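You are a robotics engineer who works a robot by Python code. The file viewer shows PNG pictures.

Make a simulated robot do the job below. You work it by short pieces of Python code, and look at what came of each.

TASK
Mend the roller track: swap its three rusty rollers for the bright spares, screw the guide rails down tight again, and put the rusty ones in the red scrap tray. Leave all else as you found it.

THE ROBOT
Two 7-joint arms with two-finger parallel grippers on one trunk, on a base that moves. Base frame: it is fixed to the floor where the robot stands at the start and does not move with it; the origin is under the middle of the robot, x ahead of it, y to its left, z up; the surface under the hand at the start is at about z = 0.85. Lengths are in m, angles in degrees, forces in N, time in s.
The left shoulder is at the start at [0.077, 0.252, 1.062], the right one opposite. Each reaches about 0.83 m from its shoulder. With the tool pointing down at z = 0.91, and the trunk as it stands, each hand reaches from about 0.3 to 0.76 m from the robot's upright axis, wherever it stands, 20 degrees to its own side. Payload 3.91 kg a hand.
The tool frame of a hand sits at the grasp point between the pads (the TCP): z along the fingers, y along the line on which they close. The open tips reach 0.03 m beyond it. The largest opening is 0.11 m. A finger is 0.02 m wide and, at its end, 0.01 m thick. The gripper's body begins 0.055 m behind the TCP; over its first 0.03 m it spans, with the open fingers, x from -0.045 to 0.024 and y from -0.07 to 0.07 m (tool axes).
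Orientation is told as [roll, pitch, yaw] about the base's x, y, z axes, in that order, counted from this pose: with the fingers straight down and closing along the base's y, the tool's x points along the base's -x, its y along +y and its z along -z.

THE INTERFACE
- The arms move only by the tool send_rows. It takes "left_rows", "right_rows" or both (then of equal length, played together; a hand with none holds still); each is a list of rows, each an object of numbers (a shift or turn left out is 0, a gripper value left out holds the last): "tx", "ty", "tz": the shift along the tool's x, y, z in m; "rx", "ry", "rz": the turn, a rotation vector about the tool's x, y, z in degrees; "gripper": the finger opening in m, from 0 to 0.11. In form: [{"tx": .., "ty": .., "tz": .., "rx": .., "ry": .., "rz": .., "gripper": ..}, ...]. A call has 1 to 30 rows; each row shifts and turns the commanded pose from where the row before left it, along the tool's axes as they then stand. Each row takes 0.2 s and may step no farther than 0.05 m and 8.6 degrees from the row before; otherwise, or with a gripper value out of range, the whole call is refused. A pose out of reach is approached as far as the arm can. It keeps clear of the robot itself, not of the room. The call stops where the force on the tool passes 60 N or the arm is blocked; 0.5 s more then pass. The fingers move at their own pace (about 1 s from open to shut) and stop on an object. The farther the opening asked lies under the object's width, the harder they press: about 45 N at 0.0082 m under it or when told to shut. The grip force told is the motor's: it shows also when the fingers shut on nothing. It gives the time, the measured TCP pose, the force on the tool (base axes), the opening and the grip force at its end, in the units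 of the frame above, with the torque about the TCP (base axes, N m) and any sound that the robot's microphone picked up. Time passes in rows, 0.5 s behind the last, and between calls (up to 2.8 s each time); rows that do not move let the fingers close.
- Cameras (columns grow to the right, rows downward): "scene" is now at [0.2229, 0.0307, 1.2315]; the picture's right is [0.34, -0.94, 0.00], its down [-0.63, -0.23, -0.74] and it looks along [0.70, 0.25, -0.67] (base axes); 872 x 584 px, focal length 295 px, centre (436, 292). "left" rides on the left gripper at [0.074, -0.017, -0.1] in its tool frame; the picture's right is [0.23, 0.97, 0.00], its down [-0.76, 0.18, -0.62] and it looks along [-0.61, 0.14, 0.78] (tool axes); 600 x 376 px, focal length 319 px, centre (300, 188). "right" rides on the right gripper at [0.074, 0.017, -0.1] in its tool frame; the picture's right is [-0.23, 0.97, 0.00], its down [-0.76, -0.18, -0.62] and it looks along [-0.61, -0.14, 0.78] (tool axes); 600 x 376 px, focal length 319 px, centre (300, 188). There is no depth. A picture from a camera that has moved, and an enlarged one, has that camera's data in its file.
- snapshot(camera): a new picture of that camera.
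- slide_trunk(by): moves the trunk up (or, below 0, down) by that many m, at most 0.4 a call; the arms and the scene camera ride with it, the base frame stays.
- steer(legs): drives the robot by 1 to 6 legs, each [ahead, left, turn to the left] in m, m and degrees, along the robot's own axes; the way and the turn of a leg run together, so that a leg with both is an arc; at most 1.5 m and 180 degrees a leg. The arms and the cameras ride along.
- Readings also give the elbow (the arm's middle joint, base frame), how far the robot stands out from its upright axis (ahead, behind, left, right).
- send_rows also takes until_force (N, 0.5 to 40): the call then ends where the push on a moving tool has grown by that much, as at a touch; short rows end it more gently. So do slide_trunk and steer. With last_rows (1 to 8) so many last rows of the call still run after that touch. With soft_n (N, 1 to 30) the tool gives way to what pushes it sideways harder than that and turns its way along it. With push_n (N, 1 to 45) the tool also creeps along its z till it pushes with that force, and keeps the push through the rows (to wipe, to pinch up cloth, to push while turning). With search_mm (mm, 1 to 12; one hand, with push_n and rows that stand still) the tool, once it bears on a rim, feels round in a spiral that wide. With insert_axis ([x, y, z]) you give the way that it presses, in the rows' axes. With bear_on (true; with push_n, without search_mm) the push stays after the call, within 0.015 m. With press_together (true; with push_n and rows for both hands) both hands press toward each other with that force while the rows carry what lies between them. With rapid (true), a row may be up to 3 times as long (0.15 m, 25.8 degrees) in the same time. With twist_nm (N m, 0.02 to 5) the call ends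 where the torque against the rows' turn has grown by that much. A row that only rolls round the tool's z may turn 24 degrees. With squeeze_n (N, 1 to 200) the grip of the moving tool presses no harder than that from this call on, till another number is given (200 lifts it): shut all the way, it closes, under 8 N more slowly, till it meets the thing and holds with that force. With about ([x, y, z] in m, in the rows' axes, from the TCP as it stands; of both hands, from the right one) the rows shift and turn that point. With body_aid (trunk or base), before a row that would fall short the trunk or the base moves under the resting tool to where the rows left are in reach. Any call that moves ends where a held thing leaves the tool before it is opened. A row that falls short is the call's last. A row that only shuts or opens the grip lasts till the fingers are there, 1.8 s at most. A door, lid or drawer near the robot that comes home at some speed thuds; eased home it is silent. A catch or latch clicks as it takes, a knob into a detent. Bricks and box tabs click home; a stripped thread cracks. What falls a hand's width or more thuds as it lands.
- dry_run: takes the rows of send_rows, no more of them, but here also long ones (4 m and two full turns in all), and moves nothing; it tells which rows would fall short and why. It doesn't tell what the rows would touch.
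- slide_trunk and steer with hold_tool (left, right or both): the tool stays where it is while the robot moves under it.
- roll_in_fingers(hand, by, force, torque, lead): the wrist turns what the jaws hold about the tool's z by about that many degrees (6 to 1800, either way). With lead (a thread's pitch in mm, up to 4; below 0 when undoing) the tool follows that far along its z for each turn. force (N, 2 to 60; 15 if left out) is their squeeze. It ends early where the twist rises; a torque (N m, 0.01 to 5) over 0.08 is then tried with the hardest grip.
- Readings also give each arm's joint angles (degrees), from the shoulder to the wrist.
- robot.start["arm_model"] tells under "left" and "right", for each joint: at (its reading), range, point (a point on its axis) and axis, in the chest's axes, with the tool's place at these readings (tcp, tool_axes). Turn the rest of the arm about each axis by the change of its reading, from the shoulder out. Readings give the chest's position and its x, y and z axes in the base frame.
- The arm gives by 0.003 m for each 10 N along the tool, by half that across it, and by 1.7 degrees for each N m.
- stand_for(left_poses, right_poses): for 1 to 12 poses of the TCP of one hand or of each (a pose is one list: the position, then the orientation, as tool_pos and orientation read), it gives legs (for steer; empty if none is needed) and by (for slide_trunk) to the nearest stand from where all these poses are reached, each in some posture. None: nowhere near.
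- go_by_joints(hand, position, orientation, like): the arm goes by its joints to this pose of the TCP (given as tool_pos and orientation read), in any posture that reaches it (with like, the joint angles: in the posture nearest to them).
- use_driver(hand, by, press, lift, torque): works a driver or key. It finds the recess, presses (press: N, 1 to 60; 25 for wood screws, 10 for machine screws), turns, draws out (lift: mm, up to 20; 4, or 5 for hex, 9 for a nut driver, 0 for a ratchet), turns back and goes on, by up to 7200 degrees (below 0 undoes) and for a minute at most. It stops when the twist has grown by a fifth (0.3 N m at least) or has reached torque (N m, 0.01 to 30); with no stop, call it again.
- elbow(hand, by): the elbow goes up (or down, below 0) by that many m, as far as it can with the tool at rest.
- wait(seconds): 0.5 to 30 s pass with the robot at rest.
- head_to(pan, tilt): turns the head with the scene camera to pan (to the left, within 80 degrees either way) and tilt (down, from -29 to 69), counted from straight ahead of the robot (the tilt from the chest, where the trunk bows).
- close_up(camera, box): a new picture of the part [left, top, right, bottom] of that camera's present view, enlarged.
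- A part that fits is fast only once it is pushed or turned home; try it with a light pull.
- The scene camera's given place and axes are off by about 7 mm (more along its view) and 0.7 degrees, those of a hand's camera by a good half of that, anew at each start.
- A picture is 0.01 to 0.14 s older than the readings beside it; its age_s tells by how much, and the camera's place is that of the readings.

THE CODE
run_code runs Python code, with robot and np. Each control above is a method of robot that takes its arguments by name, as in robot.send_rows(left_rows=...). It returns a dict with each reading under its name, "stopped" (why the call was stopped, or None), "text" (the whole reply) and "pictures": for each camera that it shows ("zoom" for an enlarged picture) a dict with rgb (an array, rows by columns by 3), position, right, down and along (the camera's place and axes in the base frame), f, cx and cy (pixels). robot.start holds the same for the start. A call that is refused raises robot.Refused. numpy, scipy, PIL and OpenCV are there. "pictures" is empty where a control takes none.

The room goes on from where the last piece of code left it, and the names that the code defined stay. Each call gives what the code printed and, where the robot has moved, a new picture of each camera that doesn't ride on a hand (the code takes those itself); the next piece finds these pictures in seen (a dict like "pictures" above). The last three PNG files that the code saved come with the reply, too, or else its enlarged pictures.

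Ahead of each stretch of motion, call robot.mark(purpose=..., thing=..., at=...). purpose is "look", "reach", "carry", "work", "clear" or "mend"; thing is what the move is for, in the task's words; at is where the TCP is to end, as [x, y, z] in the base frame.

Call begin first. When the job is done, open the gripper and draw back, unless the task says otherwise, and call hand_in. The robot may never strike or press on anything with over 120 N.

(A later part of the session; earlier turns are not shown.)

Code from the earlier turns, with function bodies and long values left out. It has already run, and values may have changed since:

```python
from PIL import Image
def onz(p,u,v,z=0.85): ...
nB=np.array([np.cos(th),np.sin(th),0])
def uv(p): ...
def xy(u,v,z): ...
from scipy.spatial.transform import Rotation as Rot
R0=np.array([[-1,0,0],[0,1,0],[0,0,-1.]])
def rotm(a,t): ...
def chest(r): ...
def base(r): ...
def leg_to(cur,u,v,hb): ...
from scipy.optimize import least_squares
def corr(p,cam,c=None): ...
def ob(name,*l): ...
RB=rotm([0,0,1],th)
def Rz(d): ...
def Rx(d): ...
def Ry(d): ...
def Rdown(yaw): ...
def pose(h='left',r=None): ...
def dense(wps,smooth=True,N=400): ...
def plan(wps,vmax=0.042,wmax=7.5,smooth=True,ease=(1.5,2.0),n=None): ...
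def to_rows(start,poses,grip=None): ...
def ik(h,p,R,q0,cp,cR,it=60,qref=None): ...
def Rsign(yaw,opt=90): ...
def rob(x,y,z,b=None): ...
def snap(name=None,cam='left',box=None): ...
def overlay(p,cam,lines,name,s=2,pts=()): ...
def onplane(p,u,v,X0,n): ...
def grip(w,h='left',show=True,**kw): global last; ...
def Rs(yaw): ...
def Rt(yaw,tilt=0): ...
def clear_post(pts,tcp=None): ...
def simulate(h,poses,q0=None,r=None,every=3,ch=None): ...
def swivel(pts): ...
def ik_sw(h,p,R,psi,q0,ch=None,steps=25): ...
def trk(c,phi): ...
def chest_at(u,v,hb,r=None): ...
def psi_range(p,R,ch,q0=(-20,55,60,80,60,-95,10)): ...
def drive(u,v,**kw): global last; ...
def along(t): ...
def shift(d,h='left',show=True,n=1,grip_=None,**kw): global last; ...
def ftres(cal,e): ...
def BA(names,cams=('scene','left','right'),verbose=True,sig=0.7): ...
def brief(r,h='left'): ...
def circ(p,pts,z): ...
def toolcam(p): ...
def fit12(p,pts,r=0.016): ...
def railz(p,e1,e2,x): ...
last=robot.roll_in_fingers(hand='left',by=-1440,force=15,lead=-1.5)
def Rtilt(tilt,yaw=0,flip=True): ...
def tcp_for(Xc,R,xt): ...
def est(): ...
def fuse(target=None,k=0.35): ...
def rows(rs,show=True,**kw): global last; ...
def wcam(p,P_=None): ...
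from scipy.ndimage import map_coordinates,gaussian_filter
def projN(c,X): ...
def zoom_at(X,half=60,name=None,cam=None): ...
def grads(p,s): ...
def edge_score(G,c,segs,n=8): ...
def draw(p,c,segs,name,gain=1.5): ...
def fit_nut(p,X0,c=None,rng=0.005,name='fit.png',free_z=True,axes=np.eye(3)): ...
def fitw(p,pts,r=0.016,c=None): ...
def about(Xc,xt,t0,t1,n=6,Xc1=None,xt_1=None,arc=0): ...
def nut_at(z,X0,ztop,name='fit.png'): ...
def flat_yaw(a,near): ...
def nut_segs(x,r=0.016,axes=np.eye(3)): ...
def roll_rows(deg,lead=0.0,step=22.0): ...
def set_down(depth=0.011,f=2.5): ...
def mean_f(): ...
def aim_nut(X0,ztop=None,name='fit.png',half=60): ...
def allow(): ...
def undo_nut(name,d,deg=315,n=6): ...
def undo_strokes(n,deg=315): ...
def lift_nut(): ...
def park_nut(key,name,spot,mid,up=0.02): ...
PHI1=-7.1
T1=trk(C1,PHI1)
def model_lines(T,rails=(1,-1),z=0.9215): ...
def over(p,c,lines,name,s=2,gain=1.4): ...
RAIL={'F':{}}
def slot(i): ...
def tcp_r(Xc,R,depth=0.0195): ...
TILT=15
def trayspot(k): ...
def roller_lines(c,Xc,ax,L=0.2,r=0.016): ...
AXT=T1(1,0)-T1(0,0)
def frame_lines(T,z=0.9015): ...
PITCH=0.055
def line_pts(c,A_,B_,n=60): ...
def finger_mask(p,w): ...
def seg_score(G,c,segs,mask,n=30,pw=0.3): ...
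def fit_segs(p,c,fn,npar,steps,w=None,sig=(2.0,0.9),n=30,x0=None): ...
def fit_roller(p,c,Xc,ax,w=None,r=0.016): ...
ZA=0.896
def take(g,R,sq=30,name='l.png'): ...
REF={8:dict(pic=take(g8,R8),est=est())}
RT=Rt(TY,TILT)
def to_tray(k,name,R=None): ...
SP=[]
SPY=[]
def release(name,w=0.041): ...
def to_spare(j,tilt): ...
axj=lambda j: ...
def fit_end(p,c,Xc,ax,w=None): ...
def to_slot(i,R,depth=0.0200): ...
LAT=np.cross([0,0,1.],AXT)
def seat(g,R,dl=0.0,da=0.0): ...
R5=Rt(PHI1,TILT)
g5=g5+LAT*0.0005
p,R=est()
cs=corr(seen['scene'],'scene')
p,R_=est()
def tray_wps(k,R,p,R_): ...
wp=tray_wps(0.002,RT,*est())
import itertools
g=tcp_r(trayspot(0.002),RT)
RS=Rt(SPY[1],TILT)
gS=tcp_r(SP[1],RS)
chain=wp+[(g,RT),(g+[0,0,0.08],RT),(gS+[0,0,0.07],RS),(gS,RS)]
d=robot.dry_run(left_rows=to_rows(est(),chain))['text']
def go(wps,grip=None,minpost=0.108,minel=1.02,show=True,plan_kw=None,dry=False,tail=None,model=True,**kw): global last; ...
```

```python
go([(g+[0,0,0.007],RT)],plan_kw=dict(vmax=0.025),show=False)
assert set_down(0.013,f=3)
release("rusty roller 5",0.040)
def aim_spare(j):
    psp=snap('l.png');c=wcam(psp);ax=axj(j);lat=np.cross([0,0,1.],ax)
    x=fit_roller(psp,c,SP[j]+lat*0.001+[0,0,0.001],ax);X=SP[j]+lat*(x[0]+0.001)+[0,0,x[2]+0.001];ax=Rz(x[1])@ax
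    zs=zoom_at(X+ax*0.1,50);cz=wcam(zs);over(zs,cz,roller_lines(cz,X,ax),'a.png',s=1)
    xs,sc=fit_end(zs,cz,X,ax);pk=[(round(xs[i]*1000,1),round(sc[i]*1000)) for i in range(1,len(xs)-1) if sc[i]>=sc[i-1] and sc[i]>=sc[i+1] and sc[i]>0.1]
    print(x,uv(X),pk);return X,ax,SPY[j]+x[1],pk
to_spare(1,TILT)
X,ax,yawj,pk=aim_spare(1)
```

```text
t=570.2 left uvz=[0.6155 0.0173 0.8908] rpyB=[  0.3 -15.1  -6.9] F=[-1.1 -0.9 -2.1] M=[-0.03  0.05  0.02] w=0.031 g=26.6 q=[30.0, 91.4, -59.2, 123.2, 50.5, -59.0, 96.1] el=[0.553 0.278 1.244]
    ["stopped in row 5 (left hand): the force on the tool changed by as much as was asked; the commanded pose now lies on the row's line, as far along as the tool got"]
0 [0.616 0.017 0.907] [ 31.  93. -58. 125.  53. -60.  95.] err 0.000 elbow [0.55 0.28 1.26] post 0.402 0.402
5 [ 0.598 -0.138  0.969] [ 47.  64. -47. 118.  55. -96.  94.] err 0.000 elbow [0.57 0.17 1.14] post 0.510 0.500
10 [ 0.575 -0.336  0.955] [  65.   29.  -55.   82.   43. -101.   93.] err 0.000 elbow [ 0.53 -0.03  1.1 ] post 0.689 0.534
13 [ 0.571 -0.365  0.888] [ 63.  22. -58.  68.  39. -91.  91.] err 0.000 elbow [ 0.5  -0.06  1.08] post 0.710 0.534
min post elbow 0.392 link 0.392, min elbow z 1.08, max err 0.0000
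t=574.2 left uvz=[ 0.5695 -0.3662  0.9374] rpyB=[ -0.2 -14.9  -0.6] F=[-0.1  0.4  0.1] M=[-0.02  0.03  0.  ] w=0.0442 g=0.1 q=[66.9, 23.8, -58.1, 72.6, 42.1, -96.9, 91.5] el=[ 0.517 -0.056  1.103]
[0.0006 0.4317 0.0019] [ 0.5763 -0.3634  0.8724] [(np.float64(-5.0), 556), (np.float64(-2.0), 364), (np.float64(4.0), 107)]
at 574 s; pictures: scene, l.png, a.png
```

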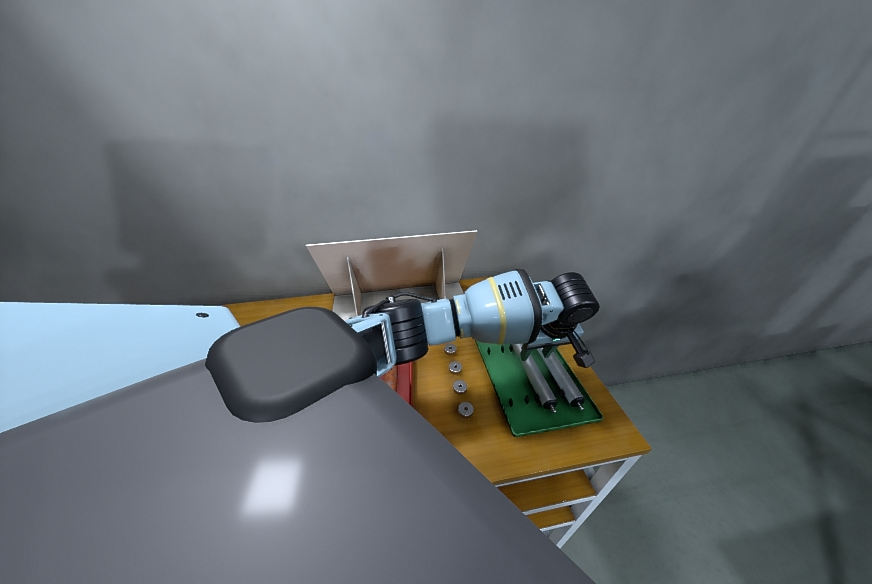

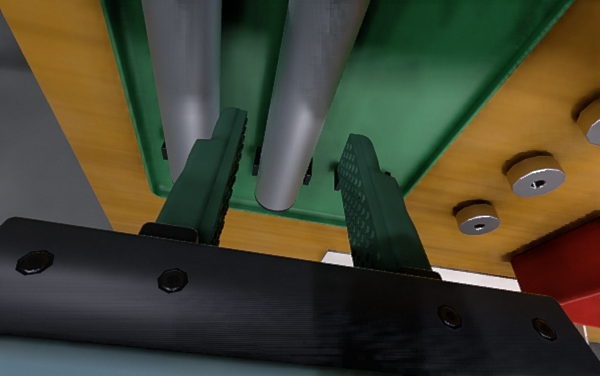

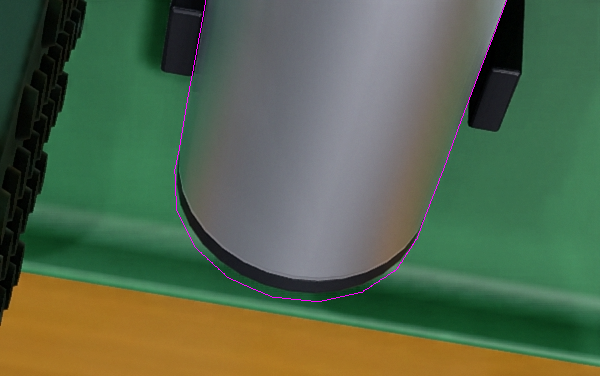

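```python
RS=Rt(yawj-0.3,TILT);gS=tcp_r(X-ax*0.0012-[0,0,0.0008],RS,0.0200)
take(gS,RS,name=None)
def to_slot(i,R,depth=0.0200,hov=0.014):
    g=tcp_r(slot(i),R,depth);p,R_=est()
    robot.mark(purpose="carry",thing="spare roller",at=g.tolist())
    go([(p+[0,0,0.025],R_)],plan_kw=dict(vmax=0.01,ease=(0,0)),show=False)
    assert not last['stopped']
    far=np.linalg.norm((g-p)[:2])
    wp=[(np.r_[p[:2]+(g-p)[:2]*0.03/far,0.95],R_),(np.r_[p[:2]+(g-p)[:2]*0.17/far,0.985],R_),(np.r_[g[:2]-(g-p)[:2]*0.06/far,0.985],R),(g+[0,0,0.05],R),(g+[0,0,0.024],R)]
    go(wp,dry=True);assert not last['stopped']
    return g
def rel_fit(i,nb,name='l.png'):
    pin=snap(name);c=wcam(pin);p,R=est();Xh=p+R[:,2]*0.02
    h=Xh[2]-ZA
    N=np.array([fit_roller(pin,c,slot(k),AXT) for k in nb]);H=fit_roller(pin,c,slot(i)+[0,0,h],AXT)
    print('neighbours',np.round(N,4).tolist(),'held',H,'h',round(h,4),'tool lat',round((Xh-slot(i))@LAT,4))
    return np.median(N,0),H,h
g=to_slot(5,R5)
N,H,h=rel_fit(5,(4,6,7))
```

```text
t=577.8 left uvz=[ 0.5694 -0.3631  0.8925] rpyB=[ -0.3 -14.9  -0.1] F=[-0.3 -0.9 -0.5] M=[ 0.    0.01 -0.03] w=0.0312 g=26.4 q=[63.3, 22.6, -58.9, 69.1, 39.5, -91.7, 91.5] el=[ 0.505 -0.05   1.084]
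[-0.09 -0.17  0.46]
t=583.5 left uvz=[0.6118 0.4334 0.9406] rpyB=[  0.3 -15.   -7.1] F=[-0.1  0.  -1.6] M=[-0.02  0.05  0.  ] w=0.0312 g=26.2 q=[18.7, 120.7, -111.9, 99.2, 61.8, 23.3, 69.9] el=[0.492 0.308 1.395]
neighbours [[0.0001, -0.2207, -0.0013], [-0.0008, 0.1693, -0.0015], [-0.0019, 0.0861, -0.001]] held [ 0.0007  0.2229 -0.0018] h 0.0244 tool lat 0.0006
at 584 s; pictures: scene, l.png
```

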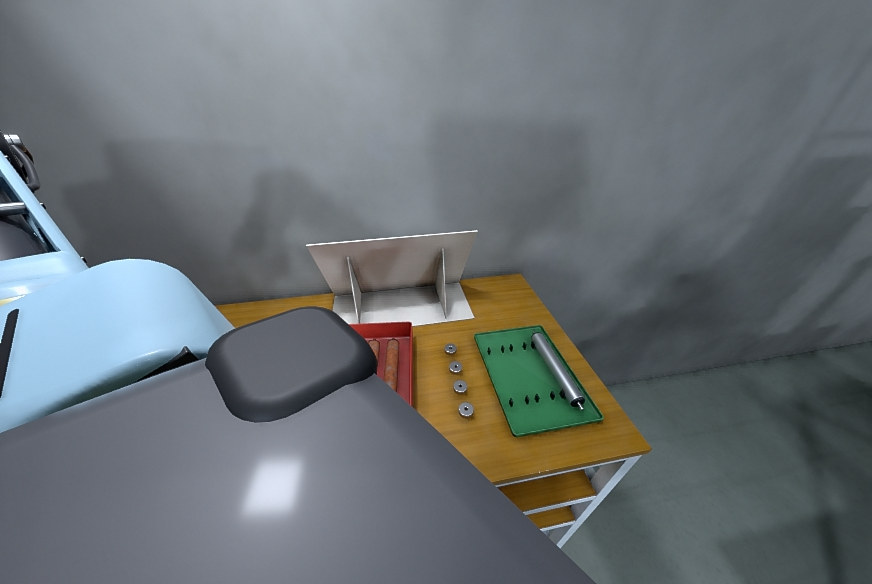

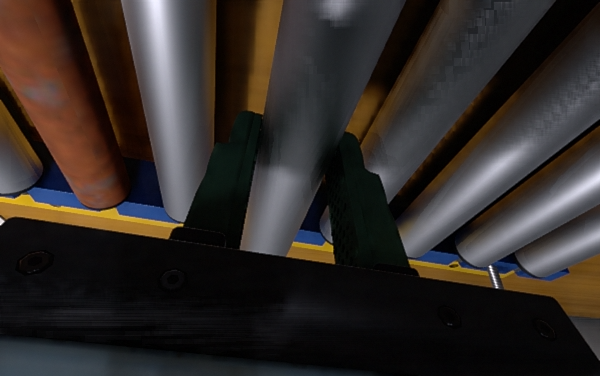

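```python
def seat2(dl,dyaw,h):
    p,R=est();R2=Rz(dyaw)@R;p2=p+LAT*dl
    go([(p2-[0,0,h-0.013],R2),(p2-[0,0,h+0.004],R2)],until_force=7,plan_kw=dict(vmax=0.003,ease=(0,0),smooth=False))
seat2(-0.001,-0.2,h)
N,H,h=rel_fit(5,(4,6,7))
```

```text
t=586.5 left uvz=[0.6097 0.4316 0.9158] rpyB=[  0.4 -15.   -7.2] F=[-0.3 -0.5 -0.6] M=[ 0.   -0.04  0.  ] w=0.0312 g=26.4 q=[22.9, 117.4, -114.3, 97.6, 64.8, 21.1, 66.0] el=[0.498 0.321 1.377]
    ["stopped in row 10 (left hand): the force on the tool changed by as much as was asked; the commanded pose now lies on the row's line, as far along as the tool got"]
neighbours [[0.0006, -0.0321, -0.0005], [0.0, 0.2798, -0.0007], [-0.0009, 0.1039, -0.0002]] held [-0.0003  0.2667 -0.0016] h 0.0005 tool lat -0.0004
at 586 s; pictures: scene, l.png
```

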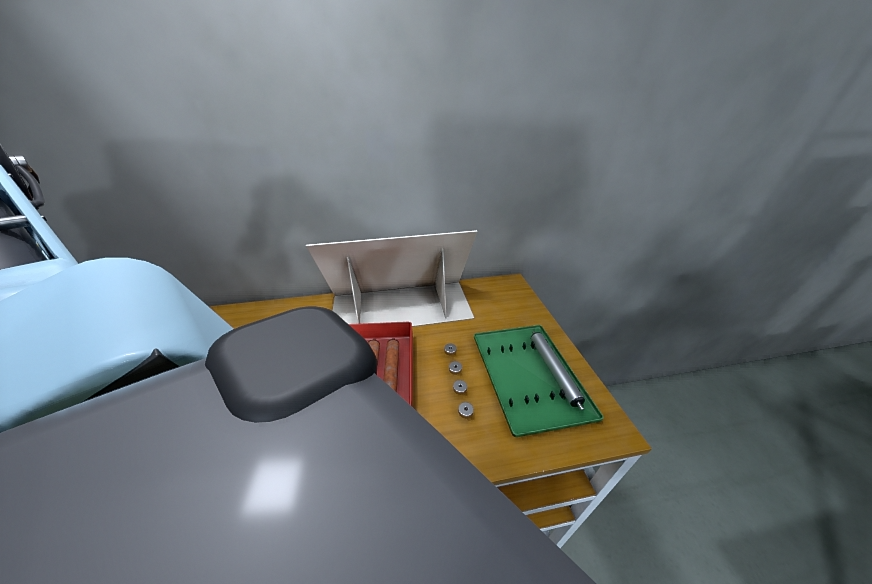

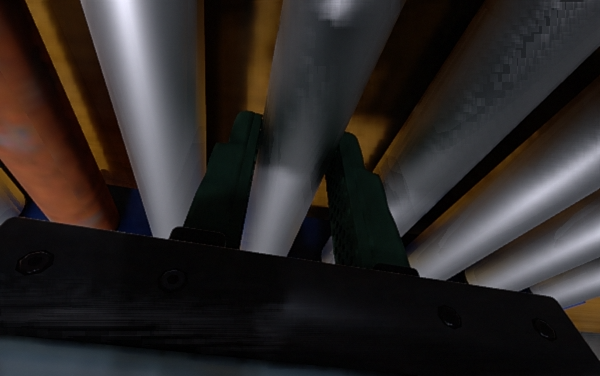

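```python
robot.mark(purpose="clear",thing="spare roller",at=(est()[0]+[0,0,0.06]).tolist())
rows([{'gripper':0.042},{}],show=False)
g3=tcp_r(slot(3),R5,0.02)
robot.mark(purpose="reach",thing="rusty roller 3",at=g3.tolist())
p,R=est()
wp=[(p+[0,0,0.042],R),(p+(g3-p)*0.25+[0,0,0.058],R5),(p+(g3-p)*0.85+[0,0,0.058],R5),(g3+[0,0,0.05],R5)]
go(wp,dry=True,plan_kw=dict(vmax=0.033))
p3a=snap('l.png');c=wcam(p3a)
over(p3a,c,sum([roller_lines(c,slot(i),AXT) for i in range(1,8)],[]),'a.png')
F_={i:fit_roller(p3a,c,slot(i),AXT) for i in (1,2,3,4,5,6)};print(F_)
dl=np.median([F_[i][0] for i in (2,3,4)]);assert abs(dl)<0.003
take(g3+LAT*dl,R5,name=None)
robot.mark(purpose="carry",thing="rusty roller 3",at=tcp_r(trayspot(0.052),RT).tolist())
p,R=est()
go([(p+[0,0,0.02],R)],until_force=10,plan_kw=dict(vmax=0.005,ease=(0,0)))
assert not last['stopped']
wp=tray_wps(0.051,RT,*est())
go(wp[:-1],dry=True,plan_kw=dict(vmax=0.033))
ptr=snap('b.png')
```

```text
t=589.0 left uvz=[0.5985 0.321  0.9671] rpyB=[  0.  -15.1  -7.2] F=[0.5 0.4 0.8] M=[-0.   -0.01 -0.01] w=0.0422 g=0.2 q=[28.6, 131.8, -100.5, 120.3, 66.0, -0.6, 63.9] el=[0.446 0.319 1.443]
{1: array([ 0.0014, -0.1542, -0.0016]), 2: array([ 0.0015, -0.1911, -0.    ]), 3: array([ 0.0011,  0.0306, -0.0022]), 4: array([-0.0002,  0.1836,  0.0003]), 5: array([-0.0017,  0.0679,  0.0005]), 6: array([-0.0006,  0.3101, -0.0004])}
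t=592.5 left uvz=[0.5968 0.3231 0.9152] rpyB=[ -0.4 -14.8  -7.1] F=[-2.1 -2.7  1.2] M=[-0.12 -0.12  0.15] w=0.0309 g=26.4 q=[46.5, 126.1, -111.2, 115.9, 59.2, -8.7, 64.1] el=[0.438 0.366 1.388]
[-0.5  -1.67  0.48]
t=594.0 left uvz=[0.5958 0.3251 0.9351] rpyB=[ -0.2 -14.7  -7.1] F=[-1.1  0.3 -2.2] M=[0.03 0.02 0.04] w=0.0309 g=25.9 q=[39.2, 128.1, -106.7, 117.5, 62.6, -5.7, 63.2] el=[0.438 0.348 1.406]
t=596.8 left uvz=[0.6206 0.0649 0.9467] rpyB=[ -0.2 -14.7  -7.1] F=[-0.3 -0.8 -2.7] M=[0.03 0.02 0.  ] w=0.0309 g=26.6 q=[31.0, 107.2, -61.1, 129.1, 59.1, -49.5, 91.4] el=[0.528 0.304 1.329]
at 597 s; pictures: scene, l.png, a.png, b.png
```

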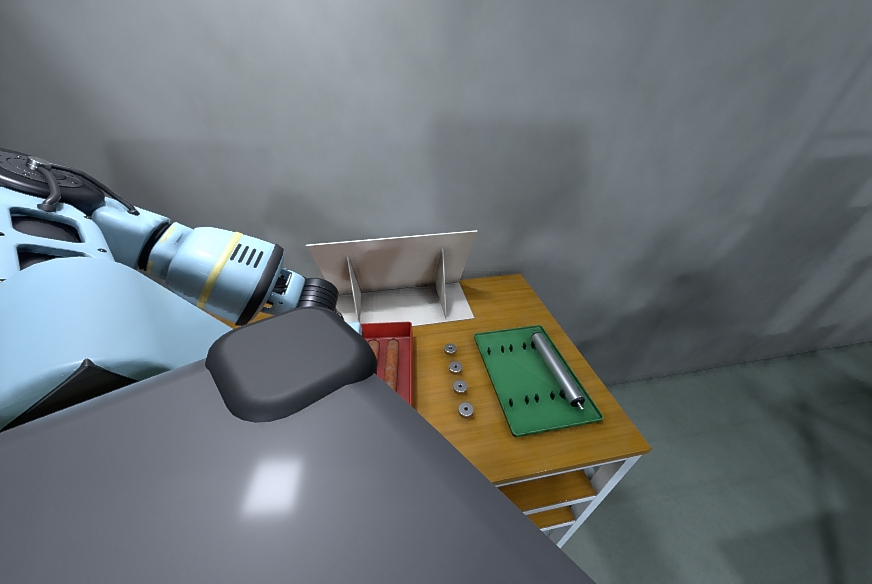

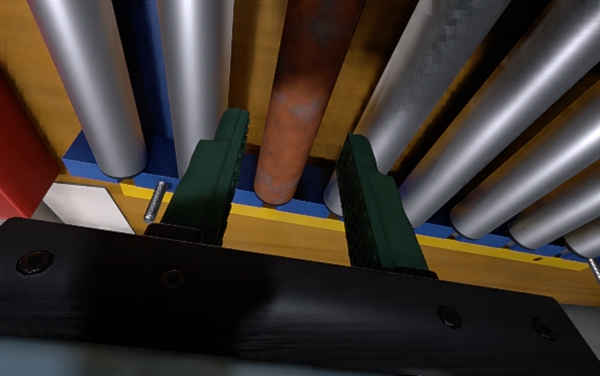

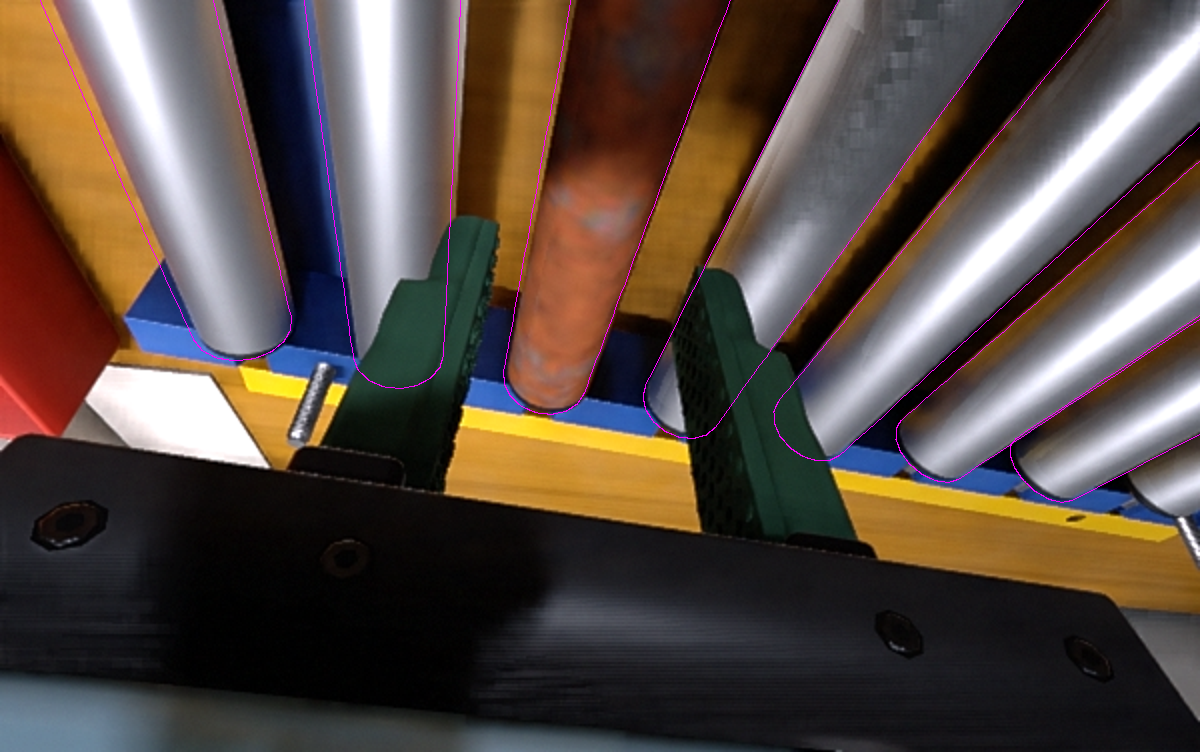

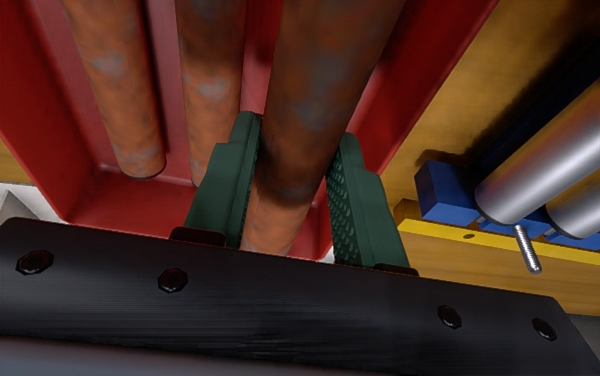

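```python
g=tcp_r(trayspot(0.051),RT)
go([(g+[0,0,0.007],RT)],plan_kw=dict(vmax=0.025),show=False)
assert set_down(0.013,f=3)
release("rusty roller 3",0.040)
to_spare(2,TILT)
X,ax,yawj,pk=aim_spare(2)
```

```text
t=599.2 left uvz=[0.6202 0.0655 0.8914] rpyB=[ -0.2 -15.2  -7.1] F=[-0.   0.3 -1.8] M=[-0.02  0.02  0.01] w=0.0309 g=26.1 q=[28.3, 99.7, -64.7, 124.0, 49.5, -48.0, 96.4] el=[0.542 0.295 1.288]
    ["stopped in row 4 (left hand): the force on the tool changed by as much as was asked; the commanded pose now lies on the row's line, as far along as the tool got"]
0 [0.62  0.065 0.909] [ 29. 102. -64. 126.  52. -49.  95.] err 0.000 elbow [0.54 0.3  1.3 ] post 0.383 0.383
5 [ 0.602 -0.101  0.97 ] [ 41.  71. -43. 122.  57. -91.  93.] err 0.000 elbow [0.57 0.21 1.16] post 0.473 0.471
10 [ 0.579 -0.309  0.963] [  62.   33.  -53.   88.   43. -103.   92.] err 0.000 elbow [ 0.54 -0.    1.1 ] post 0.666 0.534
15 [ 0.566 -0.425  0.888] [ 70.   9. -58.  45.  37. -85.  85.] err 0.000 elbow [ 0.46 -0.12  1.11] post 0.769 0.534
min post elbow 0.372 link 0.372, min elbow z 1.09, max err 0.0001
t=603.7 left uvz=[ 0.5675 -0.4232  0.9405] rpyB=[  0.1 -14.7  -0.8] F=[-0.5 -0.4  0.1] M=[ 0.01 -0.   -0.04] w=0.044 g=0.0 q=[72.4, 12.2, -58.0, 52.6, 39.6, -92.2, 85.8] el=[ 0.479 -0.119  1.125]
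[-0.0012  0.527   0.0003] [ 0.5709 -0.4252  0.8708] [(np.float64(-4.0), 607), (np.float64(-1.5), 450)]
at 604 s; pictures: scene, l.png, a.png
```

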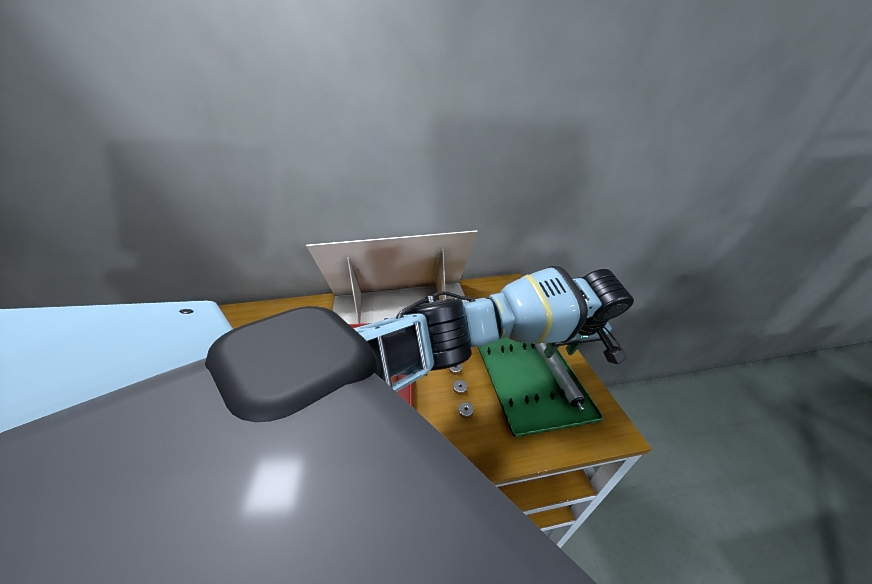

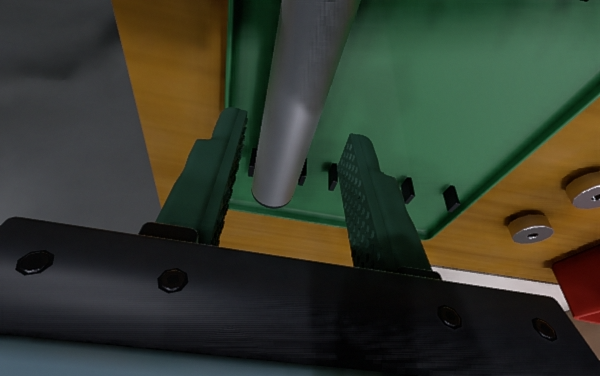

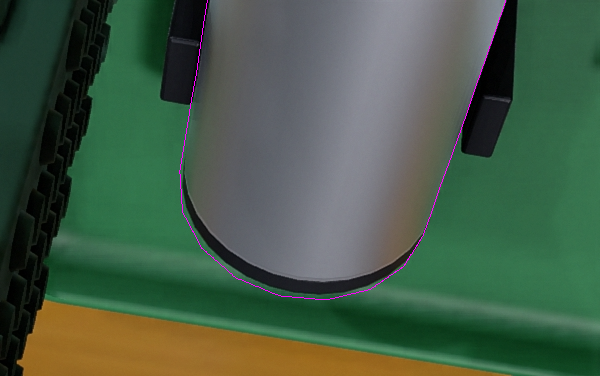

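```python
c=wcam(snap());print('lip',uv(onz(c,231,60,0.862)))
RS=Rt(yawj-0.3,TILT);gS=tcp_r(X-ax*0.001+[0,0,0.0003],RS,0.0200)
go([(gS+[0,0,0.028],RS)],grip=0.040,show=False,plan_kw=dict(vmax=0.025))
go([(gS,RS)],until_force=5,plan_kw=dict(vmax=0.007,ease=(0,0)),show=False)
assert not last['stopped']
rows([{'gripper':0.0},{},{}],squeeze_n=30);print(mean_f())
assert 0.029<last['left_width']<0.033
g=to_slot(3,R5)
N,H,h=rel_fit(3,(2,4,5))
```

```text
lip [ 0.5728 -0.4621  0.862 ]
t=607.2 left uvz=[ 0.5644 -0.4239  0.8899] rpyB=[  0.2 -15.3  -0.2] F=[0.6 3.7 0.5] M=[ 0.02 -0.02 -0.03] w=0.031 g=26.4 q=[69.8, 9.0, -58.8, 45.1, 37.0, -85.4, 85.2] el=[ 0.461 -0.125  1.106]
[0.06 1.32 0.23]
t=612.8 left uvz=[0.5965 0.3212 0.9368] rpyB=[  0.3 -14.6  -6.9] F=[-0.1  0.5 -2.8] M=[-0.03 -0.   -0.02] w=0.031 g=26.9 q=[36.9, 128.0, -105.2, 118.4, 52.4, -5.7, 74.7] el=[0.445 0.346 1.412]
neighbours [[0.0009, -0.3928, 0.0017], [-0.0007, 0.1694, 0.0021], [-0.0019, 0.1453, 0.0017]] held [-0.0006  0.1213 -0.003 ] h 0.0231 tool lat -0.0005
at 613 s; pictures: scene, l.png
```

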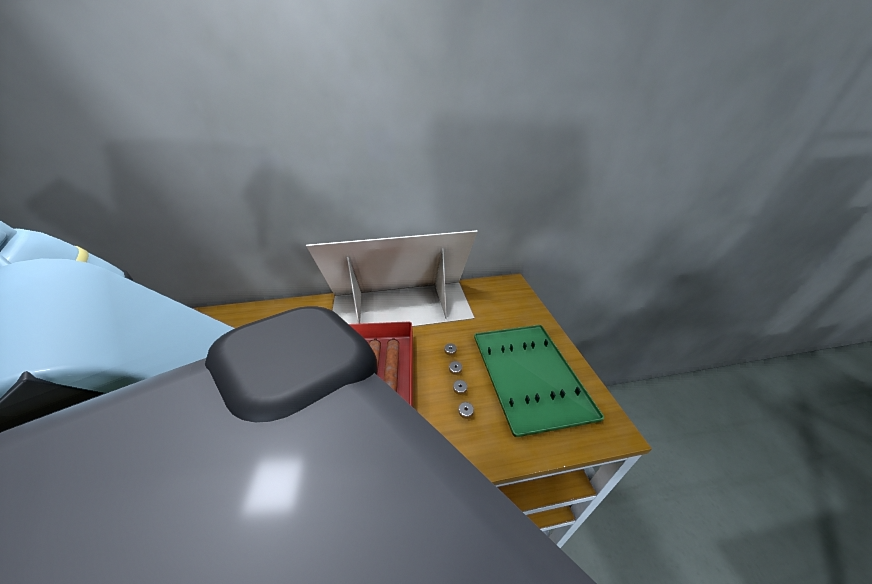

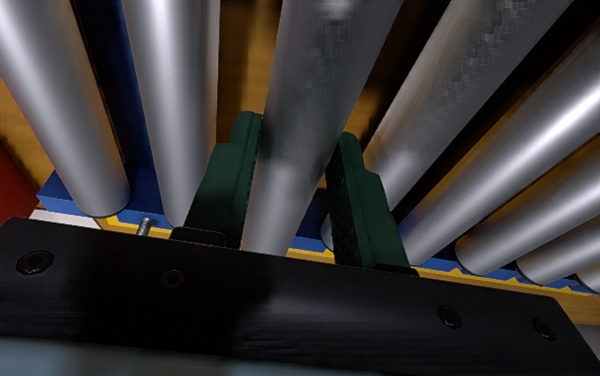

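```python
seat2(0.0007,-0.2,h-0.003)
N,H,h=rel_fit(3,(2,4,5))
```

```text
t=615.2 left uvz=[0.5968 0.3239 0.9187] rpyB=[  0.1 -14.7  -7.3] F=[-0.6  0.5 -2.9] M=[0.02 0.02 0.01] w=0.031 g=26.5 q=[42.2, 125.6, -109.0, 116.6, 50.3, -7.6, 74.6] el=[0.446 0.353 1.394]
    ["stopped in row 9 (left hand): the force on the tool changed by as much as was asked; the commanded pose now lies on the row's line, as far along as the tool got"]
neighbours [[0.0017, -0.1505, 0.0004], [0.0008, 0.2551, 0.0001], [-0.0013, 0.1486, 0.0008]] held [ 0.001   0.0113 -0.0032] h 0.0034 tool lat 0.0011
at 615 s; pictures: scene, l.png
```

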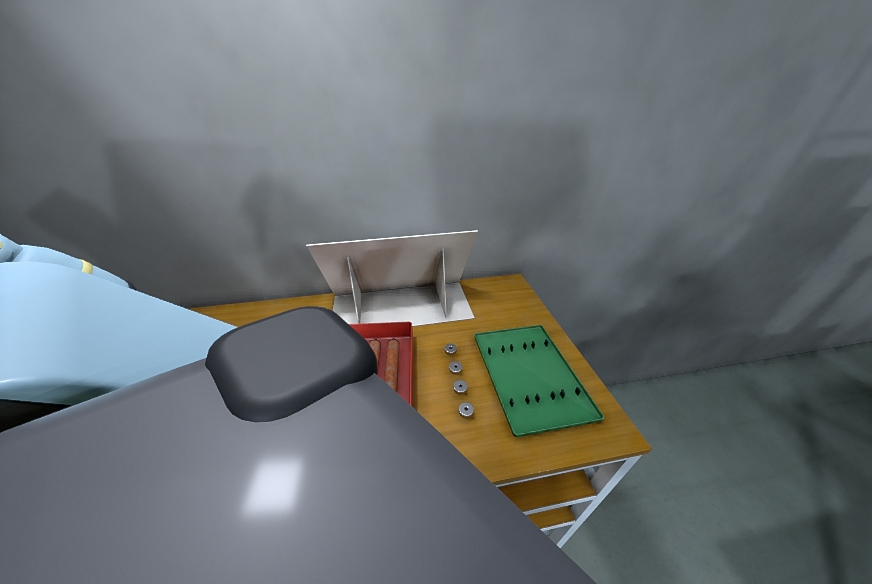

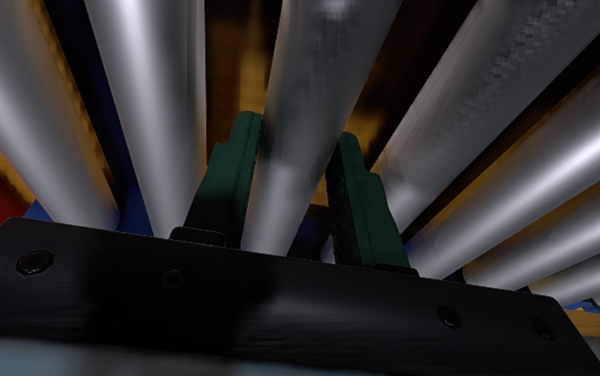

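```python
robot.mark(purpose="clear",thing="spare roller",at=(est()[0]+[0,0,0.06]).tolist())
rows([{'gripper':0.042},{}],show=False)
pk,Rk=RAIL['N']['park_est']
robot.mark(purpose="reach",thing="near guide rail",at=pk.tolist())
p,R=est()
wp=[(p+[0,0,0.042],R),(p+xy(-0.03,0.02,0.075),Rt(10,12)),(pk+xy(0.03,-0.02,0.11),Rt(65,2)),(pk+[0,0,0.085],Rk)]
simulate('left',plan([est()]+wp+[(pk,Rk)]),every=3)
go(wp,grip=None,dry=True,tail=[{'gripper':0.033}])
pv=snap('l.png');c=wcam(pv)
over(pv,c,sum([roller_lines(c,slot(i),AXT) for i in range(3,10)],[]),'a.png')
```

```text
0 [0.597 0.324 0.936] [  36.  128. -105.  118.   53.   -4.   74.] err 0.000 elbow [0.45 0.34 1.41] post 0.310 0.310
3 [0.566 0.344 0.994] [  17.  137. -100.  124.   64.    5.   84.] err 0.000 elbow [0.45 0.28 1.47] post 0.369 0.342
6 [0.528 0.372 0.994] [   9.  136. -105.  124.   71.   14.   98.] err 0.000 elbow [0.47 0.26 1.47] post 0.396 0.310
9 [0.489 0.401 0.994] [   0.  132. -110.  122.   71.   25.  118.] err 0.000 elbow [0.5  0.24 1.45] post 0.418 0.272
12 [0.448 0.43  0.985] [  -2.  125. -118.  119.   72.   34.  134.] err 0.000 elbow [0.52 0.26 1.42] post 0.411 0.227
15 [0.439 0.435 0.898] [   6.  111. -121.  112.   86.   31.  131.] err 0.000 elbow [0.52 0.3  1.35] post 0.377 0.217
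16 [0.439 0.435 0.884] [   7.  109. -121.  111.   88.   30.  129.] err 0.000 elbow [0.53 0.3  1.34] post 0.374 0.217
min post elbow 0.310 link 0.217, min elbow z 1.34, max err 0.0001
t=619.9 left uvz=[0.4381 0.4343 0.9662] rpyB=[-0.2  0.  82.8] F=[-0.3 -0.1  0.1] M=[ 0.02 -0.01  0.04] w=0.033 g=0.1 q=[-0.5, 121.1, -119.6, 117.9, 75.6, 35.0, 137.7] el=[0.519 0.27  1.404]
at 620 s; pictures: scene, l.png, a.png
```

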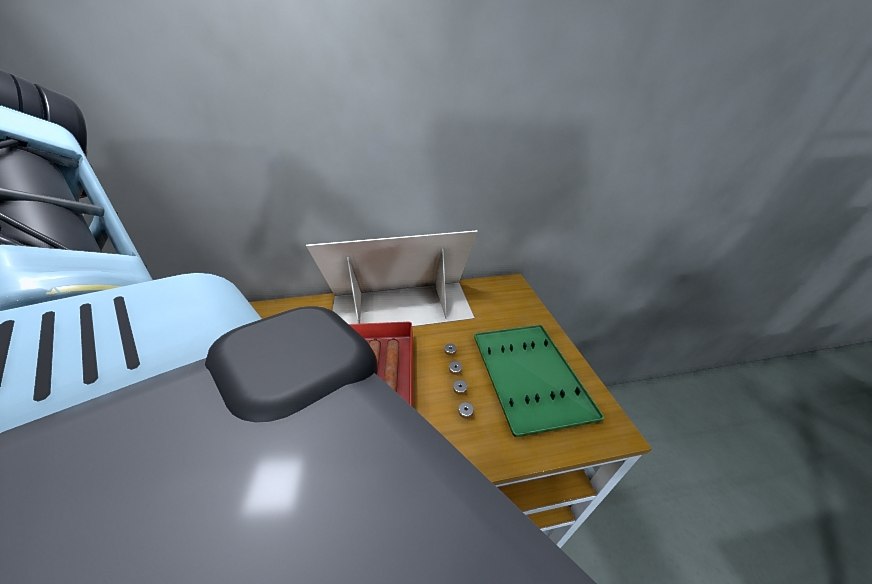

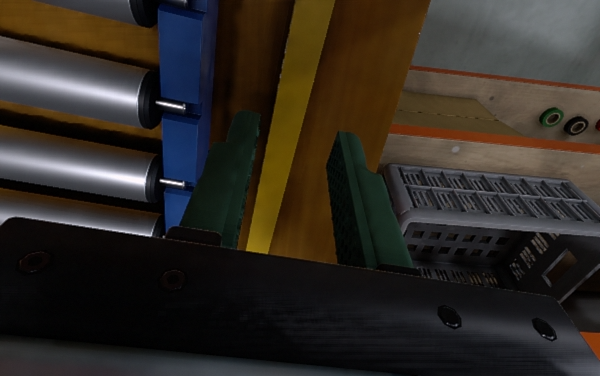

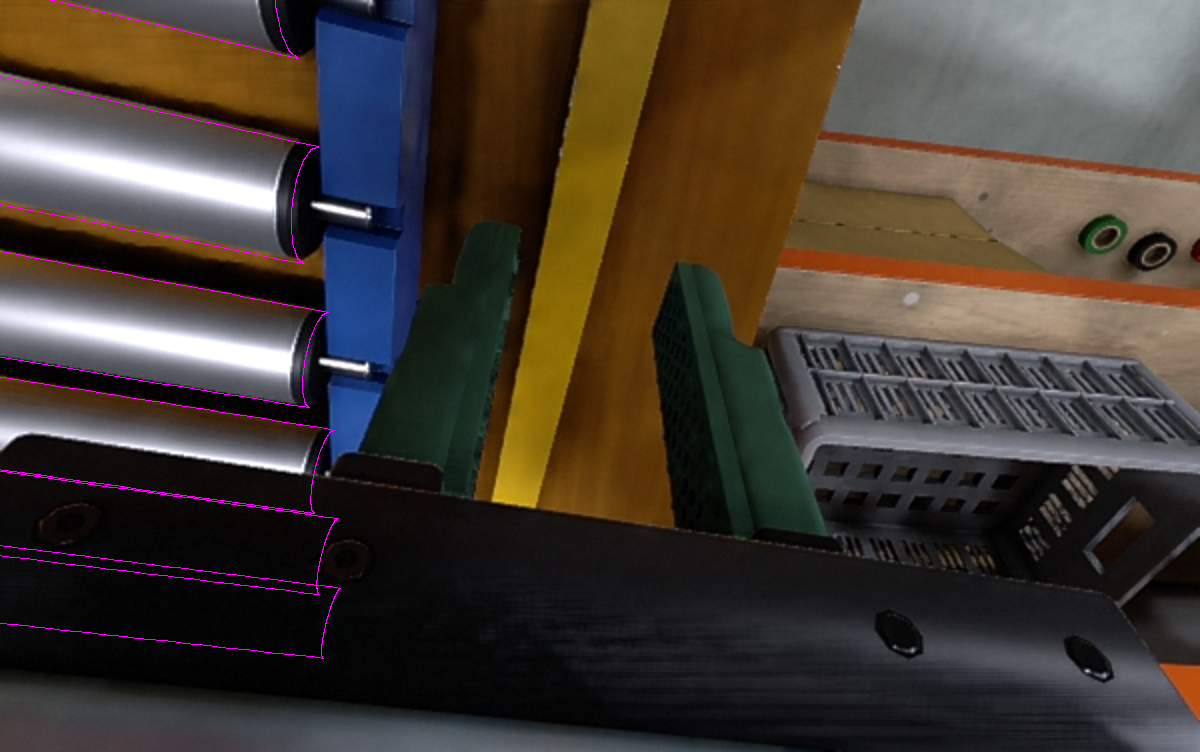

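```python
go([(pk+[0,0,0.02],Rk)],show=False,plan_kw=dict(vmax=0.025))
go([(pk,Rk)],until_force=5,plan_kw=dict(vmax=0.006,ease=(0,0)))
def raycast(c,shape,boxes):
    H,W=shape;u,v=np.meshgrid(np.arange(W)+0.5,np.arange(H)+0.5)
    D=c['along']+c['right']*((u-c['cx'])/c['f'])[...,None]+c['down']*((v-c['cy'])/c['f'])[...,None]
    Rt_=RB@Rz(PHI1);o=Rt_.T@(c['position']-T1(0,0));d=D@Rt_
    t=np.where(d[...,2]<-1e-6,(0.85-o[2])/np.minimum(d[...,2],-1e-6),9);lab=np.zeros((H,W),int)
    Xb=c['position']+D*t[...,None];ub=Xb@nB;lab[(ub<0.365)|(ub>0.99)]=-1
    for k,(lo,hi) in boxes.items():
        with np.errstate(divide='ignore',invalid='ignore'):
            t1=(np.array(lo)-o)/d;t2=(np.array(hi)-o)/d
        tn=np.minimum(t1,t2).max(-1);tf=np.maximum(t1,t2).min(-1);hit=(tn<tf)&(tn>0)&(tn<t);t=np.where(hit,tn,t);lab[hit]=k
    for i in range(1,10):
        oy,oz=o[1]-(i-5)*PITCH,o[2]-ZA
        a=d[...,1]**2+d[...,2]**2;b=oy*d[...,1]+oz*d[...,2];disc=b*b-a*(oy*oy+oz*oz-0.016**2)
        tt=(-b-np.sqrt(np.maximum(disc,0)))/a;hit=(disc>0)&(np.abs(o[0]+tt*d[...,0])<0.1)&(tt>0)&(tt<t);t=np.where(hit,tt,t);lab[hit]=i
    return t,lab,D
FRAME={20:((0.104,-0.262,0.857),(0.124,0.262,0.9015)),21:((-0.124,-0.262,0.857),(-0.104,0.262,0.9015))}
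def hp(p,s):
    a=np.log(p['rgb'].astype(float)+12);return np.stack([gaussian_filter(a[...,k],s)-gaussian_filter(a[...,k],2.5*s) for k in range(3)],-1)
from scipy.ndimage import binary_dilation,minimum_filter
def register(ref,ref_pose,cur,w,boxes,skip=(),dof=(0,1,2,3,4,5),name='a.png',rprior=0.3):
    "returns the present tool pose relative to the reference one (tool axes)"
    c=wcam(ref,ref_pose);t,lab,D=raycast(c,ref['rgb'].shape[:2],boxes)
    tm=minimum_filter(t,5)
    t=np.where(t-tm>0.006,tm,t)
    bad=finger_mask(ref,w)|np.isin(lab,list(skip)+[-1]);bad=binary_dilation(bad,iterations=6)
    near=binary_dilation(lab>0,iterations=2)
    ok=~bad&near;ok[:6]=ok[-6:]=False;ok[:,:6]=ok[:,-6:]=False
    p0,R0_=ref_pose;Xt=((c['position']+D*t[...,None])[ok]-p0)@R0_;ct=toolcam(cur);x=np.zeros(6);dof=list(dof)
    for s in (3.0,1.6,0.9):
        A_=hp(ref,s)[ok];B_=hp(cur,s);sel=np.abs(A_).max(1)>0.03;a=A_[sel];X=Xt[sel]
        def res(y):
            x=np.zeros(6);x[dof]=y
            Y=(X-x[:3]*1e-3)@Rot.from_rotvec(np.radians(x[3:])).as_matrix();P_=projN(ct,Y)
            b=np.stack([map_coordinates(B_[...,k],[P_[:,1]-0.5,P_[:,0]-0.5],order=1,mode='nearest') for k in range(3)],-1)
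            return np.r_[(np.tanh(b/0.15)-np.tanh(a/0.15)).ravel(),x[3:]/rprior*3]
        r=least_squares(res,x[dof],loss='soft_l1',f_scale=0.15,diff_step=None,x_scale=np.array([1,1,1,.3,.3,.3])[dof],jac='3-point',max_nfev=40);x[dof]=r.x
    print('n',len(a),'rms',round(float(np.sqrt(np.mean(r.fun**2))),3),'rms0',round(float(np.sqrt(np.mean(res(np.zeros(len(dof)))**2))),3),'offset mm/deg',np.round(x,2))
    if name:
        g=lambda p:np.clip(p['rgb'].astype(float).mean(2)*2,0,255)
        im=np.stack([g(ref),g(cur),g(cur)],-1);im[~ok]*=0.6;Image.fromarray(im.astype(np.uint8)).resize((1200,752),Image.BICUBIC).save(name)
    return x
def railbox(pe,z0=0.850):
    a=(RB@Rz(PHI1)).T@(pe[0]-T1(0,0));return ((a[0]-0.01,-0.25,z0),(a[0]+0.01,0.28,z0+0.02))
cur=snap('l.png')
x=register(RAIL['N']['park_open'],RAIL['N']['park_est'],cur,0.033,{**FRAME,30:railbox(RAIL['N']['park_est'])},skip=(3,5,8))
```

```text
t=622.5 left uvz=[0.4395 0.4347 0.8837] rpyB=[ 0.5  0.1 82.8] F=[0.3 0.  0.7] M=[0.02 0.04 0.02] w=0.033 g=0.1 q=[5.8, 108.7, -119.7, 110.9, 87.8, 30.4, 129.7] el=[0.527 0.299 1.34 ]
n 16068 rms 0.346 rms0 0.649 offset mm/deg [ 1.18 -0.94  1.11 -0.08 -0.01 -0.04]
at 623 s; pictures: scene, l.png, a.png
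```

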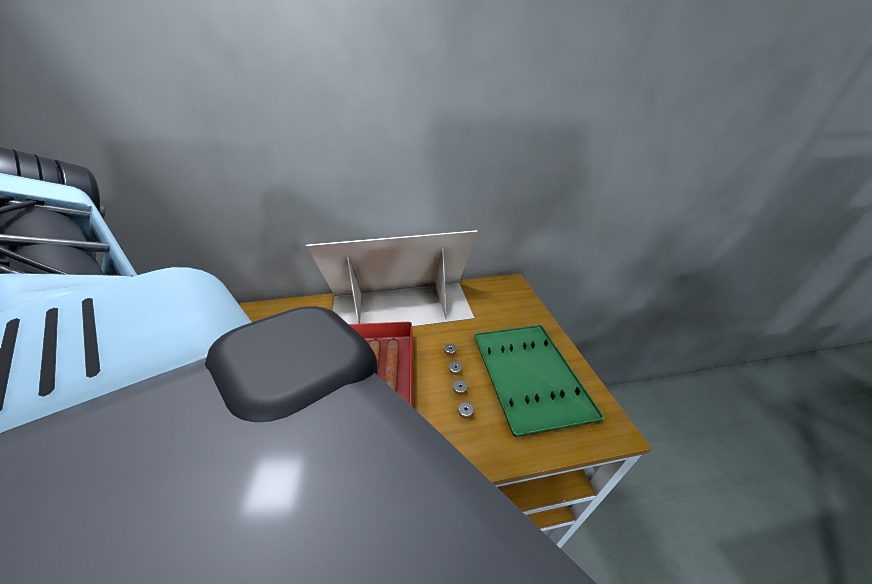

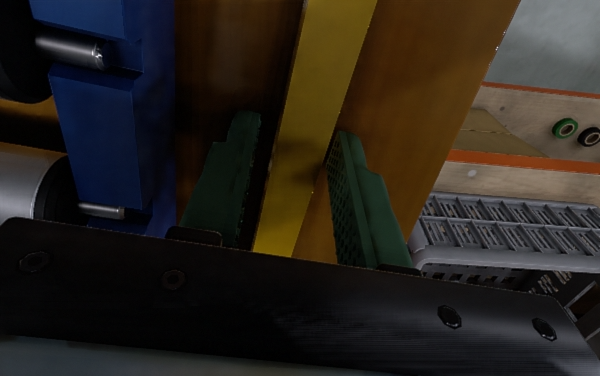

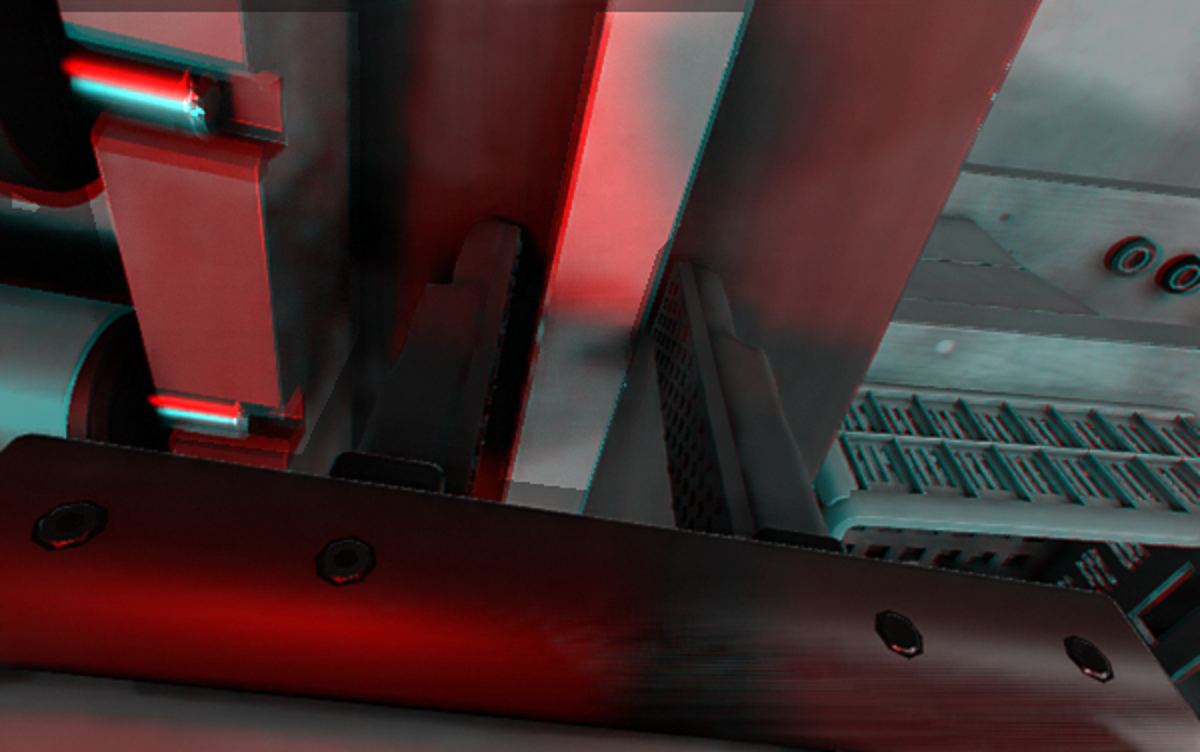

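```python
_fm=finger_mask
def finger_mask(p,w):
    return _fm(p,w) if np.isscalar(w) else np.any([_fm(p,k) for k in w],0)
BX=lambda k:{**FRAME,30:railbox(RAIL[k]['park_est'])}
print('open vs held');register(RAIL['N']['park_held'],RAIL['N']['park_est'],RAIL['N']['park_open'],(0.02,0.033),BX('N'),skip=(30,),name=None)
print('now vs held');x=register(RAIL['N']['park_held'],RAIL['N']['park_est'],cur,(0.02,0.033),BX('N'),skip=(3,5,8,30),name=None)
print('far: open vs held');register(RAIL['F']['park_held'],RAIL['F']['park_est'],RAIL['F']['park_open'],(0.02,0.033),BX('F'),skip=(30,),name=None)
```

```text
open vs held
n 13686 rms 0.134 rms0 0.316 offset mm/deg [ 0.01 -0.05 -0.34 -0.   -0.04 -0.02]
now vs held
n 12142 rms 0.35 rms0 0.691 offset mm/deg [ 1.12 -0.99  0.61 -0.23 -0.17 -0.07]
far: open vs held
n 12216 rms 0.167 rms0 0.56 offset mm/deg [ 0.04 -0.28  0.79 -0.04  0.03 -0.01]
at 623 s; pictures: none, as the robot has not moved
```

```python
import inspect
print('FRAME',FRAME)
for k in 'FN':
    for kk,v in RAIL[k].items():
        if 'est' in kk or 'meas' in kk:
            print(k,kk,np.round(uv(v[0]),4), v[1].round(4).tolist())
```

```text
FRAME {20: ((0.104, -0.262, 0.857), (0.124, 0.262, 0.9015)), 21: ((-0.124, -0.262, 0.857), (-0.104, 0.262, 0.9015))}
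F open_est [0.7253 0.3906 0.9344] [[0.0958, -0.9954, 0.0007], [-0.9954, -0.0958, -0.0005], [0.0006, -0.0006, -1.0]]
F seat_est [0.7253 0.3906 0.9344] [[0.0958, -0.9954, 0.0007], [-0.9954, -0.0958, -0.0005], [0.0006, -0.0006, -1.0]]
F seat_meas [0.7261 0.3911 0.9342] [[0.0958, -0.9954, 0.0002], [-0.9954, -0.0958, -0.0017], [0.0017, 0.0, -1.0]]
F hover_est [0.7254 0.3905 0.9812] [[0.0958, -0.9954, 0.0011], [-0.9954, -0.0958, -0.0022], [0.0023, -0.0009, -1.0]]
F park_est [0.7886 0.3983 0.8837] [[0.0958, -0.9954, 0.0001], [-0.9954, -0.0958, -0.0006], [0.0006, 0.0, -1.0]]
N open_est [0.4984 0.4187 0.9348] [[0.0958, -0.9954, -0.0], [-0.9954, -0.0958, -0.0], [0.0, 0.0, -1.0]]
N seat_est [0.4984 0.4187 0.9348] [[0.0958, -0.9954, -0.0], [-0.9954, -0.0958, -0.0], [0.0, 0.0, -1.0]]
N seat_meas [0.4981 0.4191 0.9354] [[0.0958, -0.9954, 0.0], [-0.9954, -0.0958, 0.0], [0.0, 0.0, -1.0]]
N hover_est [0.4977 0.4184 0.9816] [[0.0958, -0.9954, 0.0001], [-0.9954, -0.0958, -0.0006], [0.0006, 0.0, -1.0]]
N park_est [0.4394 0.4353 0.8841] [[0.0958, -0.9954, -0.0018], [-0.9954, -0.0958, 0.0004], [-0.0006, 0.0017, -1.0]]
at 623 s; pictures: none, as the robot has not moved
```

```python
print(uv(est()[0]), last['text'])
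```

```text
[0.4395 0.4351 0.884 ] clock: 622.5
left_tool_pos: [0.3341, 0.5201, 0.8837]
left_orientation: [0.5, 0.1, 95.4]
left_ft_force: [0.3, 0.1, 0.7]
left_moment: [0.01, 0.04, 0.02]
left_width: 0.033
left_finger_force: 0.1
left_joint angles: [5.8, 108.7, -119.7, 110.9, 87.8, 30.4, 129.7]
left_elbow: [0.4492, 0.4068, 1.3395]
right_tool_pos: [0.1382, -0.4299, 1.2167]
right_orientation: [0.2, 0.6, -62.4]
right_ft_force: [-0.5, 0.7, -0.6]
right_moment: [0.02, -0.02, -0.02]
right_width: 0.1101
right_finger_force: 0.1
right_joint angles: [117.9, 57.7, -83.5, 122.4, -68.0, 103.1, -92.2]
right_elbow: [-0.143, -0.527, 1.3275]
left joints allow a turn about the tool's z of: [360.0, -40.0]
trunk travel left (down, up): [-0.508, 0.006]
robot x, y, heading: [0.0601, -0.0142, -42.5]
stands out: [0.385, 0.28, 0.652, 0.584]
chest position: [0.0541, -0.0098, 1.2571]
chest axes: [[0.7278, -0.6696, -0.1482], [0.677, 0.736, -0.0001], [0.1092, -0.1002, 0.989]]
head pan, tilt: [44.9, 36.2]
stops so far: 1, the hardest at 63 N
at 623 s; pictures: none, as the robot has not moved
```

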